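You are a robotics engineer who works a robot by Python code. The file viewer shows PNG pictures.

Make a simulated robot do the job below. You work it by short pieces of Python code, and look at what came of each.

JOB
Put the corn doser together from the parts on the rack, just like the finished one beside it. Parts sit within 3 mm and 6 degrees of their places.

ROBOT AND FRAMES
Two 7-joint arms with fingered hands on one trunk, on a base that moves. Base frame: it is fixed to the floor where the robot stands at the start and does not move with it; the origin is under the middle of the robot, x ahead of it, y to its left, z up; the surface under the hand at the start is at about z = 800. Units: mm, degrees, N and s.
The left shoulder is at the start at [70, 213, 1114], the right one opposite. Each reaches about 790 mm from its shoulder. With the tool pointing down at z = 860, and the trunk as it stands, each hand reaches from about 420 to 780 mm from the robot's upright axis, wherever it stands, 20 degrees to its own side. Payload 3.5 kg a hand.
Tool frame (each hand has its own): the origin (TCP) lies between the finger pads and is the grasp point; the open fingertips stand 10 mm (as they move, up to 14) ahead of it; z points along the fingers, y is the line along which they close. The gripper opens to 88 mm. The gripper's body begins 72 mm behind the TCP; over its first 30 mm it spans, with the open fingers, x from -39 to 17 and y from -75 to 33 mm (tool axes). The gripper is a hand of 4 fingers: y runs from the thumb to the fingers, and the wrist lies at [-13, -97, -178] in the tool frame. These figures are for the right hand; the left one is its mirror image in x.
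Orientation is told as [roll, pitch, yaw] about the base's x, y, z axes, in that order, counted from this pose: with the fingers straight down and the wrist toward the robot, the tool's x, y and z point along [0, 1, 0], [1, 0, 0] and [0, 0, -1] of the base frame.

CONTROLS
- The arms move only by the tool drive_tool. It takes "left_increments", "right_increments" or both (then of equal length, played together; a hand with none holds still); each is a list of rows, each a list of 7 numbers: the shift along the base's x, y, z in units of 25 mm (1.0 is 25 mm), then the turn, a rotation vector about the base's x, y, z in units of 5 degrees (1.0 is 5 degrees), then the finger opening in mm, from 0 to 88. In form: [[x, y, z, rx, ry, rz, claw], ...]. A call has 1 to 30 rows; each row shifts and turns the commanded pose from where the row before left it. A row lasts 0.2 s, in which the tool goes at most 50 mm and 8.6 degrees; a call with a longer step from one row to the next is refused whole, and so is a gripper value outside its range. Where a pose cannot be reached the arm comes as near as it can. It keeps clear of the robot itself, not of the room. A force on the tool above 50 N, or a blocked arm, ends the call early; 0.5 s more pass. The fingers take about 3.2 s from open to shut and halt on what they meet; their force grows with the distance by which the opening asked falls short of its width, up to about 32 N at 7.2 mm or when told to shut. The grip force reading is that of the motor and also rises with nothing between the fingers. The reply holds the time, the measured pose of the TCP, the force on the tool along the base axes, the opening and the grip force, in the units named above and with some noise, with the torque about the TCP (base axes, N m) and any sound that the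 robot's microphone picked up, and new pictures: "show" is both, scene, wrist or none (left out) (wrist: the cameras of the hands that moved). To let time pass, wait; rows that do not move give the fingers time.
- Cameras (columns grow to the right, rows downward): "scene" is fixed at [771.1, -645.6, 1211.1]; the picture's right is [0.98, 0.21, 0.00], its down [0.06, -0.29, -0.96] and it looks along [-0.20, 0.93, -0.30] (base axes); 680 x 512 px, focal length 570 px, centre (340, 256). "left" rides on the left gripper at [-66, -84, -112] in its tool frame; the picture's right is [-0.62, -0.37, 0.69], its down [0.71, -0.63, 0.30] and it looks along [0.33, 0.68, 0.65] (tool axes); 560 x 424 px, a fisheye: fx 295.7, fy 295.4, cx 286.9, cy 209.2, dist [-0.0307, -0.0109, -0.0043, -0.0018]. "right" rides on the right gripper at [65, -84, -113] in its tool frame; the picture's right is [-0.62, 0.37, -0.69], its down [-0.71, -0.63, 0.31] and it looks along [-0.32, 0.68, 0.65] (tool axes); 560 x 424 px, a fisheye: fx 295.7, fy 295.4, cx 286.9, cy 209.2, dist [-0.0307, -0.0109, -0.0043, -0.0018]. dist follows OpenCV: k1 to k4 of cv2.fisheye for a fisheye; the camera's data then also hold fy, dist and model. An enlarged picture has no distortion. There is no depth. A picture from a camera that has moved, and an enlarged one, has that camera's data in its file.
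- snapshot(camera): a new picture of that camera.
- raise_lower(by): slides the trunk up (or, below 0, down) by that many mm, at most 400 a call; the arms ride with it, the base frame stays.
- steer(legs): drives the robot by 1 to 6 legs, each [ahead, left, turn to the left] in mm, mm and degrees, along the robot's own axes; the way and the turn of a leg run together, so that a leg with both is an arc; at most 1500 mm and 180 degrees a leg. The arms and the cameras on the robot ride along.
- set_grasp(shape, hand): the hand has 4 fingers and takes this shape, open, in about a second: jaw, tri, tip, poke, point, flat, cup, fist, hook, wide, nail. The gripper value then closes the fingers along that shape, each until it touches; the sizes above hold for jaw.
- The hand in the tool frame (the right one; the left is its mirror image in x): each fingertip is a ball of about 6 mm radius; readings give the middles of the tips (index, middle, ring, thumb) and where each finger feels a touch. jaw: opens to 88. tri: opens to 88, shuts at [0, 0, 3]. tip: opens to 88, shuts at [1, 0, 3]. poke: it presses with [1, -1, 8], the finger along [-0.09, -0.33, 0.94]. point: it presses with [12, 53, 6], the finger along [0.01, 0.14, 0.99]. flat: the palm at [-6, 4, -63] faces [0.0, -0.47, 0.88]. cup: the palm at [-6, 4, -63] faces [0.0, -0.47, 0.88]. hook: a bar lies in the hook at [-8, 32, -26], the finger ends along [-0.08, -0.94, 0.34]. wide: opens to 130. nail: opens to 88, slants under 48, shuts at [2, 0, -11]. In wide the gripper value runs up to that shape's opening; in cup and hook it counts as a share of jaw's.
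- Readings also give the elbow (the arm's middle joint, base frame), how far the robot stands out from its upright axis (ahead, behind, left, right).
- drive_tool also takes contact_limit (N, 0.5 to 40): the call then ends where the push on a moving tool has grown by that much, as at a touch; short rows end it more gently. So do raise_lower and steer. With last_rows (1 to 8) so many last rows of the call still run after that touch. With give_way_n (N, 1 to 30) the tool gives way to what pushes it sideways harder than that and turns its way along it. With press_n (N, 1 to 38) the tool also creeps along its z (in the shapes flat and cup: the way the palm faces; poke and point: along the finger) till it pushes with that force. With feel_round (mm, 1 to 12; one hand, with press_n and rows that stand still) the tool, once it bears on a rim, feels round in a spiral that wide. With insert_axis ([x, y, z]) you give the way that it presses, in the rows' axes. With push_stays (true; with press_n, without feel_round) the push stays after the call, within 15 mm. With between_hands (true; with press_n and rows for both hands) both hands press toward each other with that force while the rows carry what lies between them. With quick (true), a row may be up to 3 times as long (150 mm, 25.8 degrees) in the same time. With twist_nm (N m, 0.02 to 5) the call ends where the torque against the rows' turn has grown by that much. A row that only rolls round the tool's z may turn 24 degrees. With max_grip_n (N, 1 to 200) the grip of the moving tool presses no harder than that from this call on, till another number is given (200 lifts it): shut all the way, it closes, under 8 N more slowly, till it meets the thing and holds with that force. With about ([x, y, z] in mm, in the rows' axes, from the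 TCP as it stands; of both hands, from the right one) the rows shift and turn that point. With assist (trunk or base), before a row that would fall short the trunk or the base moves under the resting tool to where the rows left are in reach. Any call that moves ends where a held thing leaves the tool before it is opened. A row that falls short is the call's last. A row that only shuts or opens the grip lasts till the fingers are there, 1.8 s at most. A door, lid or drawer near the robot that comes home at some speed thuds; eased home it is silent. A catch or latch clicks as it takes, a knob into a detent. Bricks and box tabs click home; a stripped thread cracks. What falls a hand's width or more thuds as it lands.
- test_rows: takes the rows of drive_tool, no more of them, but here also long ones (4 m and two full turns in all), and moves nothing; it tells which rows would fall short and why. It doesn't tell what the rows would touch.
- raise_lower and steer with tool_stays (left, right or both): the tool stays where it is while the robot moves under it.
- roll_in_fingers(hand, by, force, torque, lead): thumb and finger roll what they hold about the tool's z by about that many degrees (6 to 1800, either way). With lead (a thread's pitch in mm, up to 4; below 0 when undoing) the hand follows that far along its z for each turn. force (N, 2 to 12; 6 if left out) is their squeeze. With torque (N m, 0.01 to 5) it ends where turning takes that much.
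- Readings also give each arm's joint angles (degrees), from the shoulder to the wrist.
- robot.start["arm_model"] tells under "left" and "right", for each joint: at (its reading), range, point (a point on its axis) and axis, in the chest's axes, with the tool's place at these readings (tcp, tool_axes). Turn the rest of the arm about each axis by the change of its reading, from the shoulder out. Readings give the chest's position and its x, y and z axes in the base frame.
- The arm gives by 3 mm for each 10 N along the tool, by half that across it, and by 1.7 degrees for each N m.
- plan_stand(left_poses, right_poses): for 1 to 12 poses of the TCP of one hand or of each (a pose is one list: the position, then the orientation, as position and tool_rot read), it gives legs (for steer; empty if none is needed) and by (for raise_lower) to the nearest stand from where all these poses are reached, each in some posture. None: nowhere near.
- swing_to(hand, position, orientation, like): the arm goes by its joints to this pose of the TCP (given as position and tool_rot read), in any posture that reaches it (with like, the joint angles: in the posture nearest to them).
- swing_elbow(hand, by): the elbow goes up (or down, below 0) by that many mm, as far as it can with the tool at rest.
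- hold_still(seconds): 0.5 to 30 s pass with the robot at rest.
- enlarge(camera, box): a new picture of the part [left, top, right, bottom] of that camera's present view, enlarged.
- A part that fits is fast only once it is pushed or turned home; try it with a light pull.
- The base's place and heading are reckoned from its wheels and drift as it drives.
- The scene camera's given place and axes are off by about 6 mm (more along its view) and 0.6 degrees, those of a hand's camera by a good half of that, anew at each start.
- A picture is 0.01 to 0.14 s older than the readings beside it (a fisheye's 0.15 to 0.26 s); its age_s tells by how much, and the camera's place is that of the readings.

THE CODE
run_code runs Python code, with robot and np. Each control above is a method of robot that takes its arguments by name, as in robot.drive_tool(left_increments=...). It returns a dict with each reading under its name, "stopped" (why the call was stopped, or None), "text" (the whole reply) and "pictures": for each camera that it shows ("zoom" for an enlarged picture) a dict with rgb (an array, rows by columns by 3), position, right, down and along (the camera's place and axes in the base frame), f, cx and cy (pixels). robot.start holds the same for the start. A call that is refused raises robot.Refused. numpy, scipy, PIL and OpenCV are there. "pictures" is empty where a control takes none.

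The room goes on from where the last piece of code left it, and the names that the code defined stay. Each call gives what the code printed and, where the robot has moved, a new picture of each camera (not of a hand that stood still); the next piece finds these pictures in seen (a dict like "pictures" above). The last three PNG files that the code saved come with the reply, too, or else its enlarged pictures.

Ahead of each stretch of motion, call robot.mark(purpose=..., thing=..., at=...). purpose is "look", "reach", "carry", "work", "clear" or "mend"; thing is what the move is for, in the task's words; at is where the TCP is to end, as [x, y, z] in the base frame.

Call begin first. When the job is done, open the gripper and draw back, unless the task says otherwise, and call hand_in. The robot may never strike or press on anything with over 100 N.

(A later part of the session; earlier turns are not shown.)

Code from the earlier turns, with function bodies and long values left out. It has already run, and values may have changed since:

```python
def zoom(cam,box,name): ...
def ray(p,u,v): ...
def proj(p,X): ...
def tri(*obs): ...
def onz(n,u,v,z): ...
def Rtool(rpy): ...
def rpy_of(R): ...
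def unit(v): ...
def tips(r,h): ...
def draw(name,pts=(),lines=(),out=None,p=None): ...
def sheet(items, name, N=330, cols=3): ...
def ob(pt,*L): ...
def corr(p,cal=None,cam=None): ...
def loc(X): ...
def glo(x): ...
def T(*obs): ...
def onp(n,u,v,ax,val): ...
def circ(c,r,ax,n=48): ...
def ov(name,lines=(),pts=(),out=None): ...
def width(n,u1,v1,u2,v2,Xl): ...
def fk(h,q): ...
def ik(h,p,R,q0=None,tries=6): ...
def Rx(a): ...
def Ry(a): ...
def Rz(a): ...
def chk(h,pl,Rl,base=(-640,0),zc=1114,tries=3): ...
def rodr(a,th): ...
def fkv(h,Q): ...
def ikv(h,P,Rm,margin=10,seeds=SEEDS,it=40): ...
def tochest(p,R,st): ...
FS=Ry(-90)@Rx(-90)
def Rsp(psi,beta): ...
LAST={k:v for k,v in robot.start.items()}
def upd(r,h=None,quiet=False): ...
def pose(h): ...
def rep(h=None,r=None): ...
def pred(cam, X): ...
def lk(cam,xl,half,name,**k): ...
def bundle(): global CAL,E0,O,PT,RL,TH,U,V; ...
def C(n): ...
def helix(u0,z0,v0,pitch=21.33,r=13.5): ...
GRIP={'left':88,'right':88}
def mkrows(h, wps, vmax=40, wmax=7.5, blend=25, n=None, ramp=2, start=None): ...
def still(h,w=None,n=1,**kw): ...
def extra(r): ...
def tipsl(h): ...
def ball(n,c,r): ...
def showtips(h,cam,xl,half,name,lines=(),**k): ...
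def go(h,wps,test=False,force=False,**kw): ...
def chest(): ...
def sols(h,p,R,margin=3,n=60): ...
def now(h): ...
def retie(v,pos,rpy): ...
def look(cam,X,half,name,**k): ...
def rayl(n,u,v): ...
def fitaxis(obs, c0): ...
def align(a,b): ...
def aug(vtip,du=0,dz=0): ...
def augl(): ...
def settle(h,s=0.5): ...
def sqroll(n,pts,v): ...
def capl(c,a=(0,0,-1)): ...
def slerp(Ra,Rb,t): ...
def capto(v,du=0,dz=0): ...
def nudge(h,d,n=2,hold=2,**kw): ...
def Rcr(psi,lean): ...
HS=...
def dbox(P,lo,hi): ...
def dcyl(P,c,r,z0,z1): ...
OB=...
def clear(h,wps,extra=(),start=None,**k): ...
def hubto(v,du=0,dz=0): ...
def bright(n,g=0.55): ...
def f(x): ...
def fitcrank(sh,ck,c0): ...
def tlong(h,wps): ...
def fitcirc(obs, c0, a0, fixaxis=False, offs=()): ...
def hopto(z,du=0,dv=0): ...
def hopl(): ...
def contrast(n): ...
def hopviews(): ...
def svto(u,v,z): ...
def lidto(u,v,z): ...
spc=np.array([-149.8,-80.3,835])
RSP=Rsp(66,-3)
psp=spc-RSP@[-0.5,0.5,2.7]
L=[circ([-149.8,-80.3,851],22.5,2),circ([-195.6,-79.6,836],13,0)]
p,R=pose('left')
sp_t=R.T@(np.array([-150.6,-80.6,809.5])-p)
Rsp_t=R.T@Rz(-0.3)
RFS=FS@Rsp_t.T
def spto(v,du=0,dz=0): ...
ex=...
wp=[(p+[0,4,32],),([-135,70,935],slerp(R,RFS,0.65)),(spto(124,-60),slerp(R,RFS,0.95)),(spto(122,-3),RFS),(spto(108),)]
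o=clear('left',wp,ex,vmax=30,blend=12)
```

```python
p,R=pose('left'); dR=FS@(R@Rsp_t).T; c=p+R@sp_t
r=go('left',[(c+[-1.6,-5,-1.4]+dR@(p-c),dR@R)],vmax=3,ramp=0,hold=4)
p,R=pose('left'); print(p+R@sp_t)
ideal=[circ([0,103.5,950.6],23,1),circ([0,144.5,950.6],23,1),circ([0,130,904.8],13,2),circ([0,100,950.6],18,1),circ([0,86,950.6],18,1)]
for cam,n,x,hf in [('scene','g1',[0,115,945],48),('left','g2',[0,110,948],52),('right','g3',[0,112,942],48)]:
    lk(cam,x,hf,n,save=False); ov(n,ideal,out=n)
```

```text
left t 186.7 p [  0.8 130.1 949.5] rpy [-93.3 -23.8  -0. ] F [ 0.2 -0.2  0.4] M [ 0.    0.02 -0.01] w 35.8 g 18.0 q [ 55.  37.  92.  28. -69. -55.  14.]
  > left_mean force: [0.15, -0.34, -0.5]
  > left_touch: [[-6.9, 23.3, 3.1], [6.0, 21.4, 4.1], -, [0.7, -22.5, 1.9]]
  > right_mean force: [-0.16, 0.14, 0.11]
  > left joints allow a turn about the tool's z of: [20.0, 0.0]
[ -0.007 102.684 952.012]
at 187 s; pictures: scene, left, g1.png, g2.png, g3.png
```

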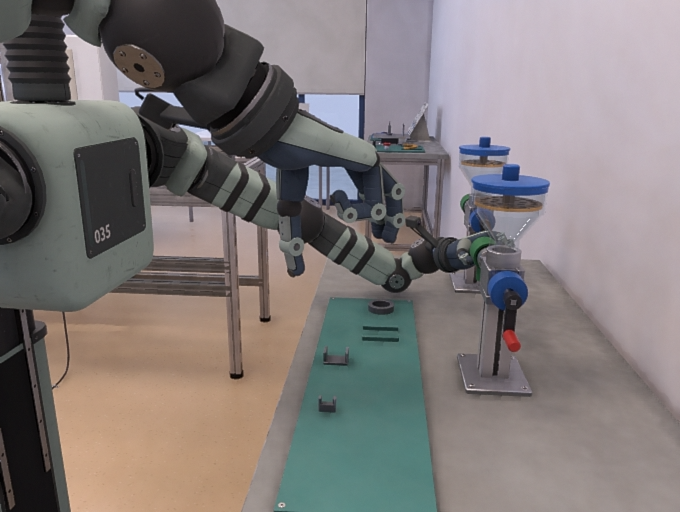

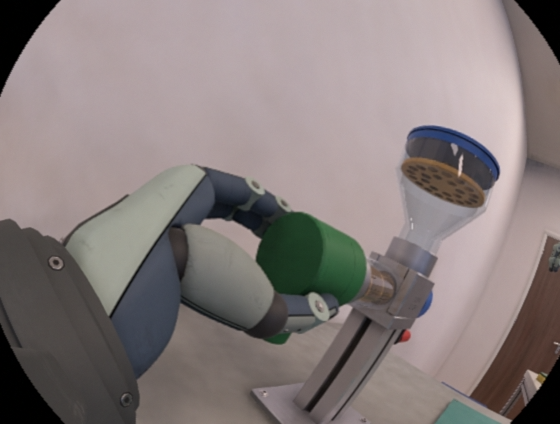

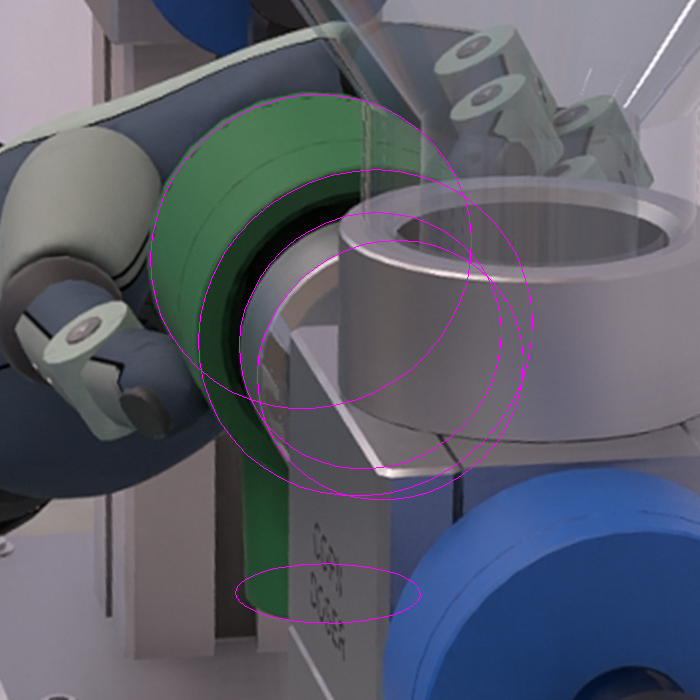

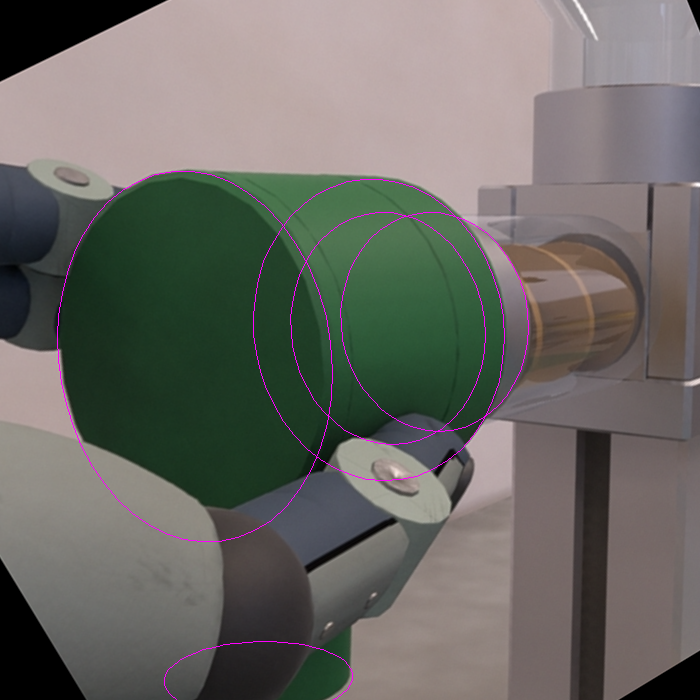

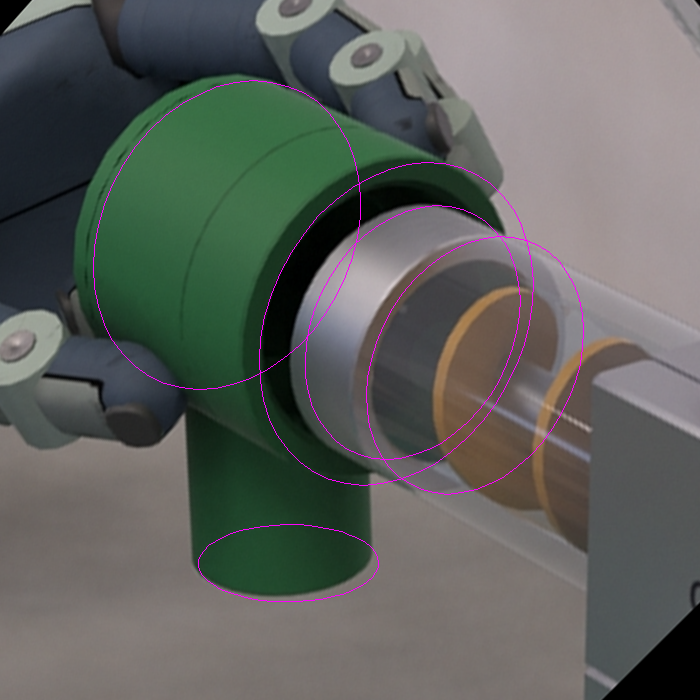

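```python
robot.mark(purpose='work',thing='spout',at=glo([0.8,113,949.5]).round().tolist())
p,R=pose('left')
r=go('left',[(p+[0,-8,0],),(p+[0,-14,0],Ry(1.3)@R),(p+[0,-27,0],)],vmax=2.5,ramp=0,blend=0,contact_limit=9)
settle('left')
ideal=[circ([0,86,950.6],23,1),circ([0,127,950.6],23,1),circ([0,112.5,904.8],12.5,2)]
for cam,n,x,hf in [('scene','g1',[0,105,942],48),('left','g2',[0,100,948],52),('right','g3',[0,102,940],48)]:
    lk(cam,x,hf,n,save=False); ov(n,ideal,out=n)
```

```text
left t 189.8 p [  0.8 111.4 946.3] rpy [-92.9 -22.3   0.2] F [-0.3  4.5 -0.5] M [ 0.    0.   -0.05] w 36.1 g 17.8 q [ 60.  41.  78.  40. -68. -42.  10.]
STOPPED stopped in row 11 (left hand): the force on the tool changed by as much as was asked; the commanded pose now lies on the row's line, as far along as the tool got
  > left_touch: [[-6.6, 23.4, 3.1], [4.9, 20.5, 3.4], -, [-0.2, -22.7, 1.8]]
  > left joints allow a turn about the tool's z of: [0.0, -120.0]
  > the left forearm leant on something, up to 16 N
  > heard: snap
  > stopped in row 11 (left hand): the force on the tool changed by as much as was asked; the commanded pose now lies on the row's line, as far along as the tool got
left t 190.3 p [  0.8 111.4 946.4] rpy [-92.9 -22.3   0.3] F [ 1.   3.7 -0.5] M [ 0.03  0.02 -0.04] w 36.1 g 17.7 q [ 60.  41.  78.  40. -68. -42.  10.]
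  > left_mean force: [-0.7, 3.93, -0.44]
  > left_touch: [[-7.4, 23.2, 3.0], [5.6, 20.9, 2.2], -, [0.0, -23.3, 1.7]]
  > right_mean force: [0.19, 0.2, 0.01]
at 190 s; pictures: scene, left, g1.png, g2.png, g3.png
```

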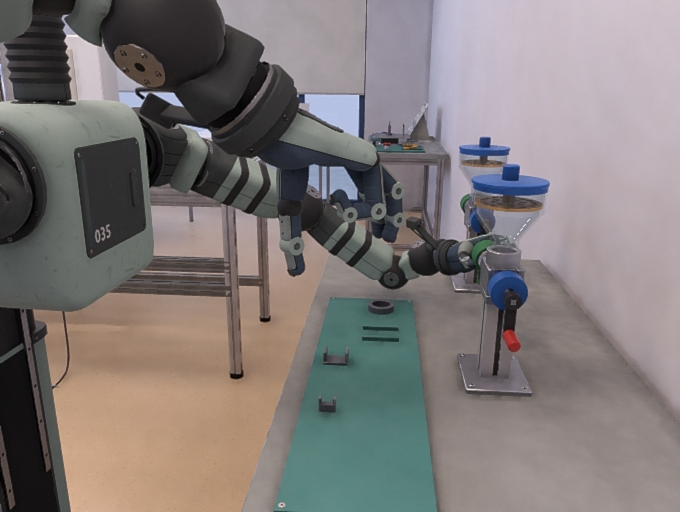

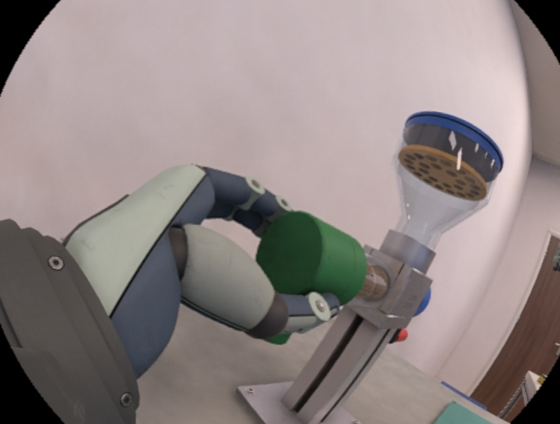

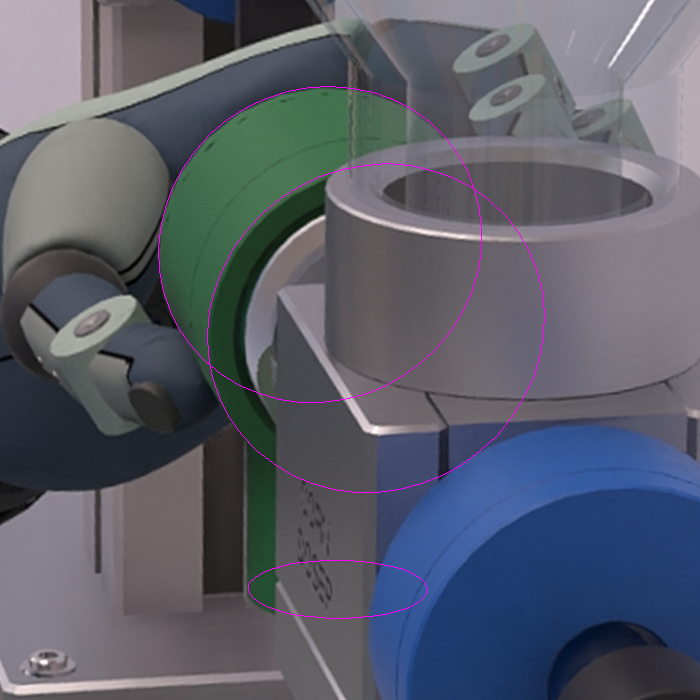

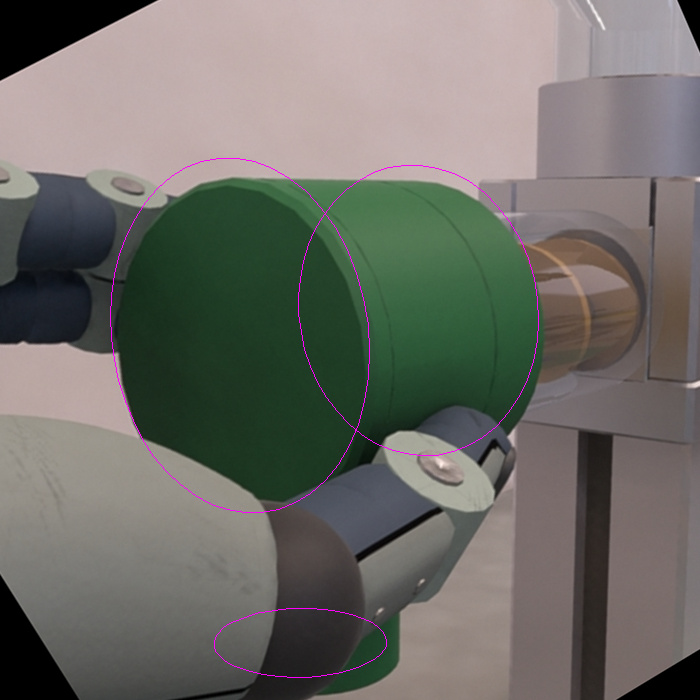

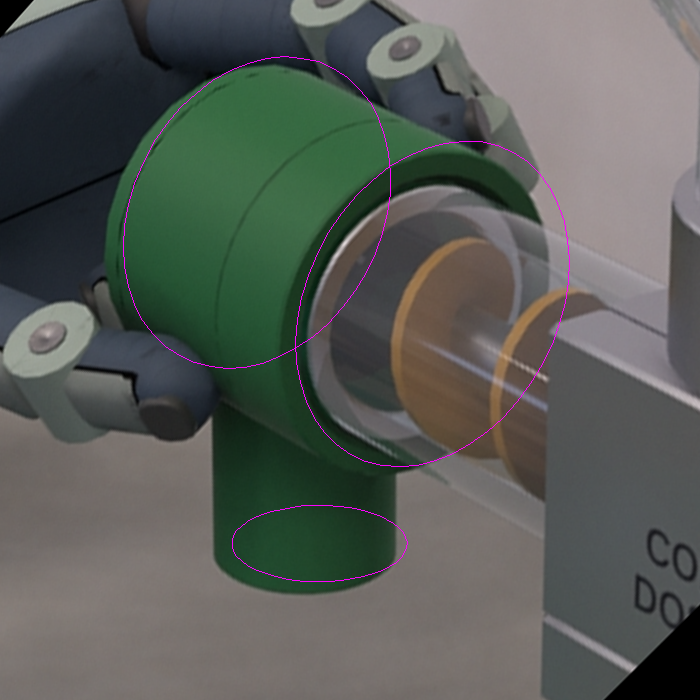

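```python
c,Rc=chest()
for q in [[55,37,94,28,-67,-57,14],LAST['left_joint angles']]:
    P,Rq,pts=fk('left',q); print([(c+Rc@x).round() for x in pts+[P]])
lk('scene',[-80,300,880],110,'g1'); lk('right',[-70,290,880],130,'g2')
```

```text
[array([-546.,   47., 1111.]), array([-541.,  114., 1111.]), array([-480.,  164., 1071.]), array([-324.,  255.,  968.]), array([-141.,  307.,  849.]), array([-82., 311., 890.]), array([-52., 267., 905.]), array([ -2., 134., 948.])]
[array([-546.,   47., 1111.]), array([-541.,  114., 1111.]), array([-480.,  169., 1078.]), array([-325.,  275.,  986.]), array([-145.,  301.,  857.]), array([-84., 288., 892.]), array([-54., 244., 907.]), array([ -1., 111., 949.])]
at 190 s; pictures: g1.png, g2.png
```

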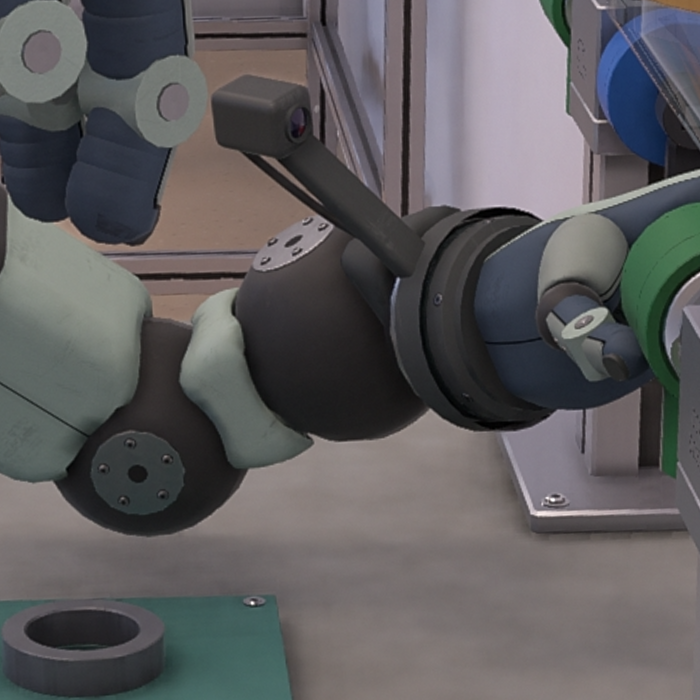

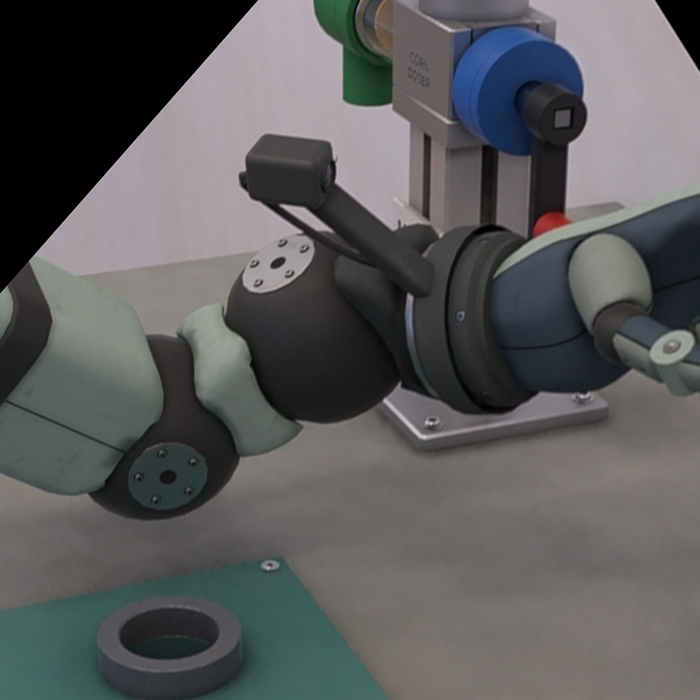

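```python
r=nudge('left',[0,7,0.7],n=5,hold=2,contact_limit=7.5)
lk('right',[0,102,940],48,'g3')
```

```text
left t 191.8 p [  1.2 113.5 947.1] rpy [-92.8 -22.6  -0.1] F [ 2.5 -4.2 -1. ] M [-0.02  0.02  0.01] w 35.6 g 18.0 q [ 59.  41.  81.  38. -68. -45.  11.]
  > left_mean force: [2.86, -4.03, -0.49]
  > left_touch: [[-6.3, 23.0, 3.1], [6.3, 22.0, 3.6], -, [0.5, -21.7, 1.6]]
  > right_mean force: [0.49, -0.06, -0.24]
  > left joints allow a turn about the tool's z of: [0.0, -120.0]
at 192 s; pictures: scene, g3.png
```

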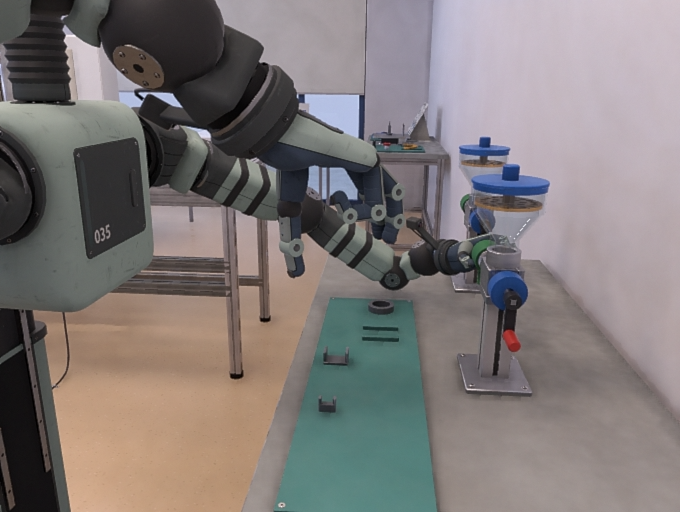

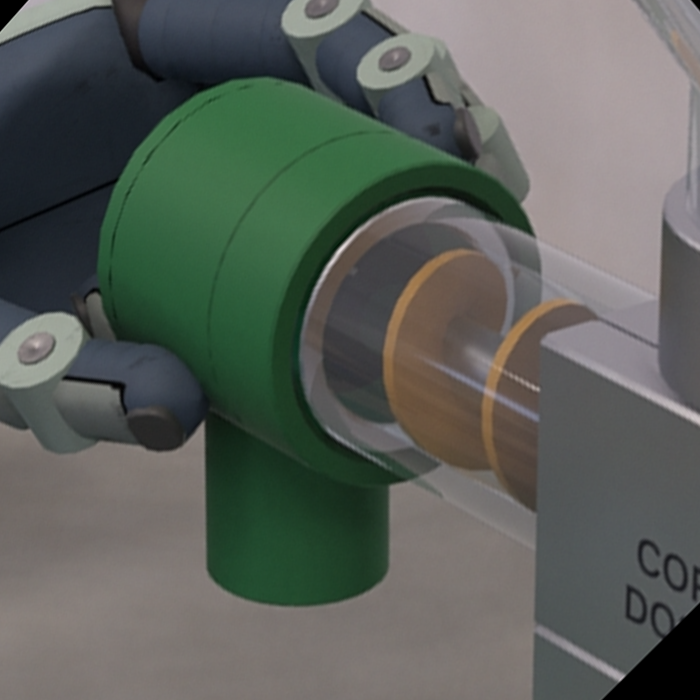

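```python
OB['spout']=lambda P:np.minimum(np.hypot(np.maximum(0,np.hypot(P[...,0],P[...,2]-950.6)-23),np.maximum(0,np.abs(P[...,1]-106.5)-20.5)),dcyl(P,[0,112.5],13,904,950))
p,R=pose('left'); GRIP['left']=66
wp=[(p+[-12,16,32],None,70),(p+[-42,30,75],Ry(6)@R,78),([-180,140,1050],Ry(25)@R,88)]
ex=np.array([[-7,40,3,7],[7,40,3,7],[0,-40,2,8]])
HS0=HS.copy(); HS=HS[3:]; o=clear('left',wp,ex,vmax=25,blend=12); HS=HS0
if go('left',wp,test=True,vmax=25,blend=12) and all(v[0]>=3 for v in o.values()):
    robot.mark(purpose='clear',thing='spout',at=glo(wp[-1][0]).round().tolist())
    r=still('left',66)
    r=go('left',wp,vmax=25,blend=12,hold=3)
    def ideal_all(o):
        o=np.array(o,float)
        return [circ(o+c,r,a) for c,r,a in [([0,86,950.6],23,1),([0,127,950.6],23,1),([0,112.5,904.8],12.5,2),([0,-55.4,950.6],23.5,1),([0,-83,950.4],10.5,1),([0,-110,902.4],6.3,1),([0,0,1090],50.3,2),([0,0,1060.6],43.8,2),([0,0,1109],9,2)]]
    lk('scene',[0,0,995],125,'f1',save=False); ov('f1',ideal_all([0,0,0])+ideal_all([30.2,401.1,0]),out='f1')
    lk('right',[0,10,990],140,'f2'); lk('right',[30,411,990],140,'f3')
else: GRIP['left']=30
```

```text
12 clearance (mm,row,sphere) {'table': (41, 0, 7), 'barrel': (12, 0, 10), 'model': (26, 0, 6), 'spout': (8, 0, 1)}
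12 every row is in reach
left t 193.9 p [ -1.7 114.9 947.2] rpy [-92.8 -22.6  -0.1] F [ 0.5 -1.  -0.7] M [ 0.    0.01 -0.01] w 67.2 g 0.1 q [ 59.  41.  81.  38. -68. -45.  11.]
  > left_mean force: [0.72, -0.53, 0.24]
  > right_mean force: [-0.2, 0.09, 0.13]
  > left joints allow a turn about the tool's z of: [0.0, -120.0]
left t 197.6 p [-178.6  142.4 1049.9] rpy [-93.1   2.5  -0.1] F [ 0.1 -0.2 -0.3] M [ 0.   -0.04  0.02] w 85.7 g 0.2 q [115. 103.  53. 120.  -3. -31.  -9.]
  > left_mean force: [0.1, 0.05, -0.14]
  > right_mean force: [-0.02, 0.08, -0.01]
  > left joints allow a turn about the tool's z of: [50.0, -140.0]
at 198 s; pictures: scene, left, f1.png, f2.png, f3.png
```

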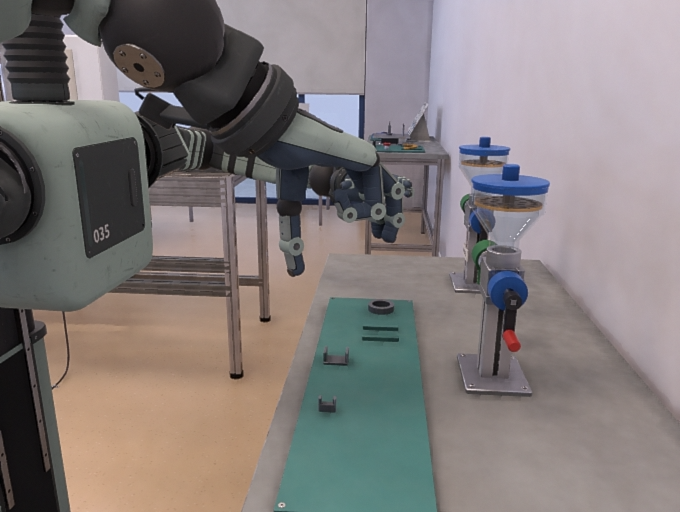

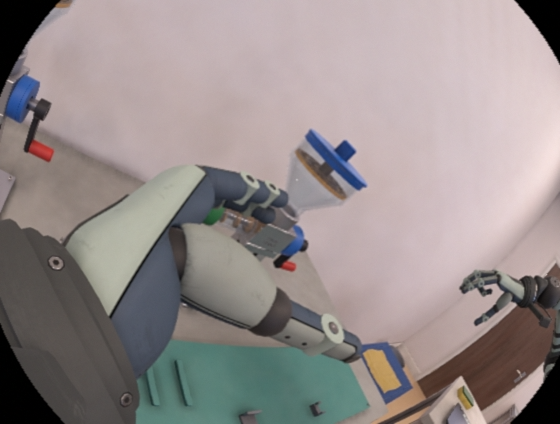

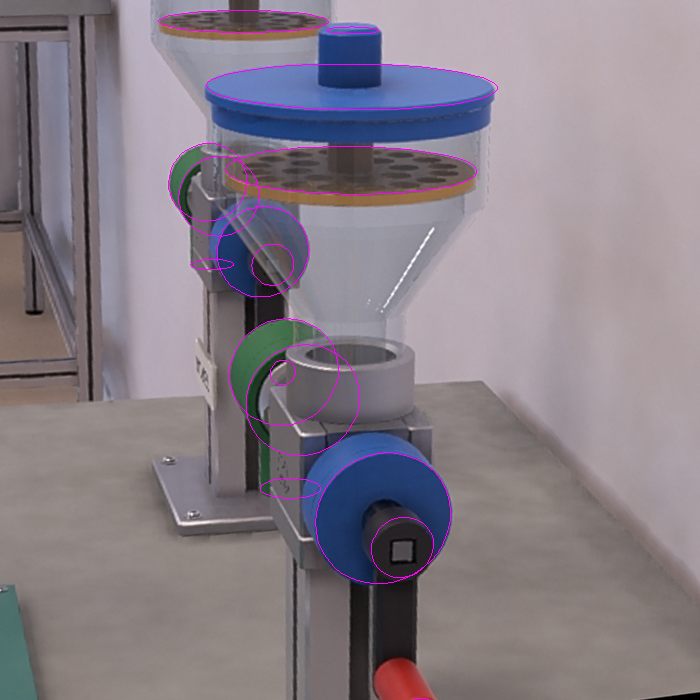

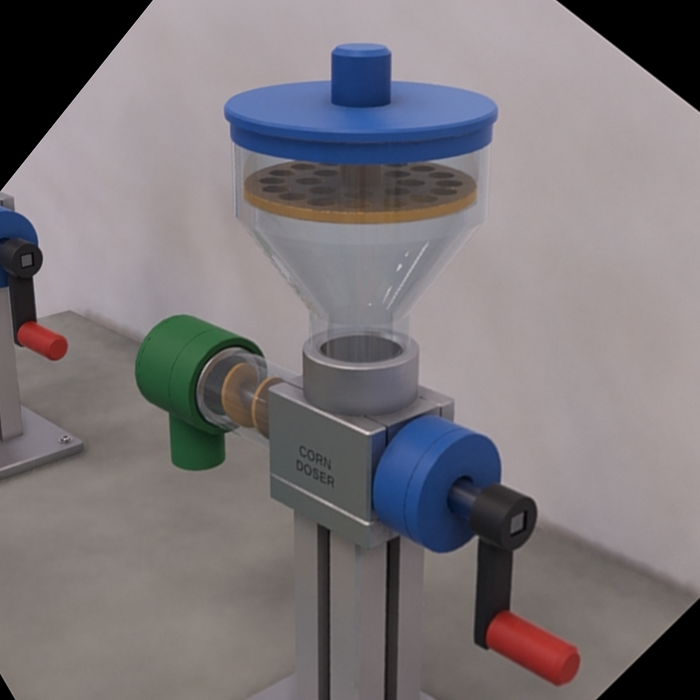

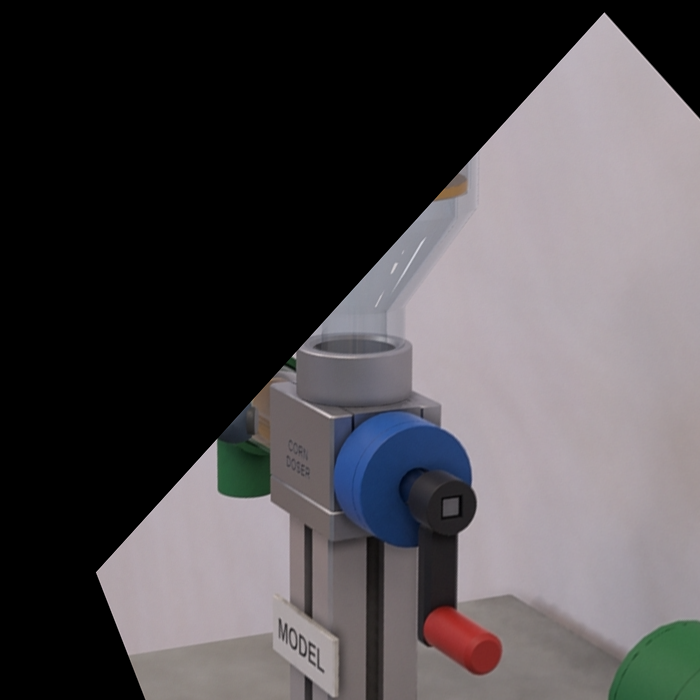

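Request:
hand_in()

```text
Handed in.
```

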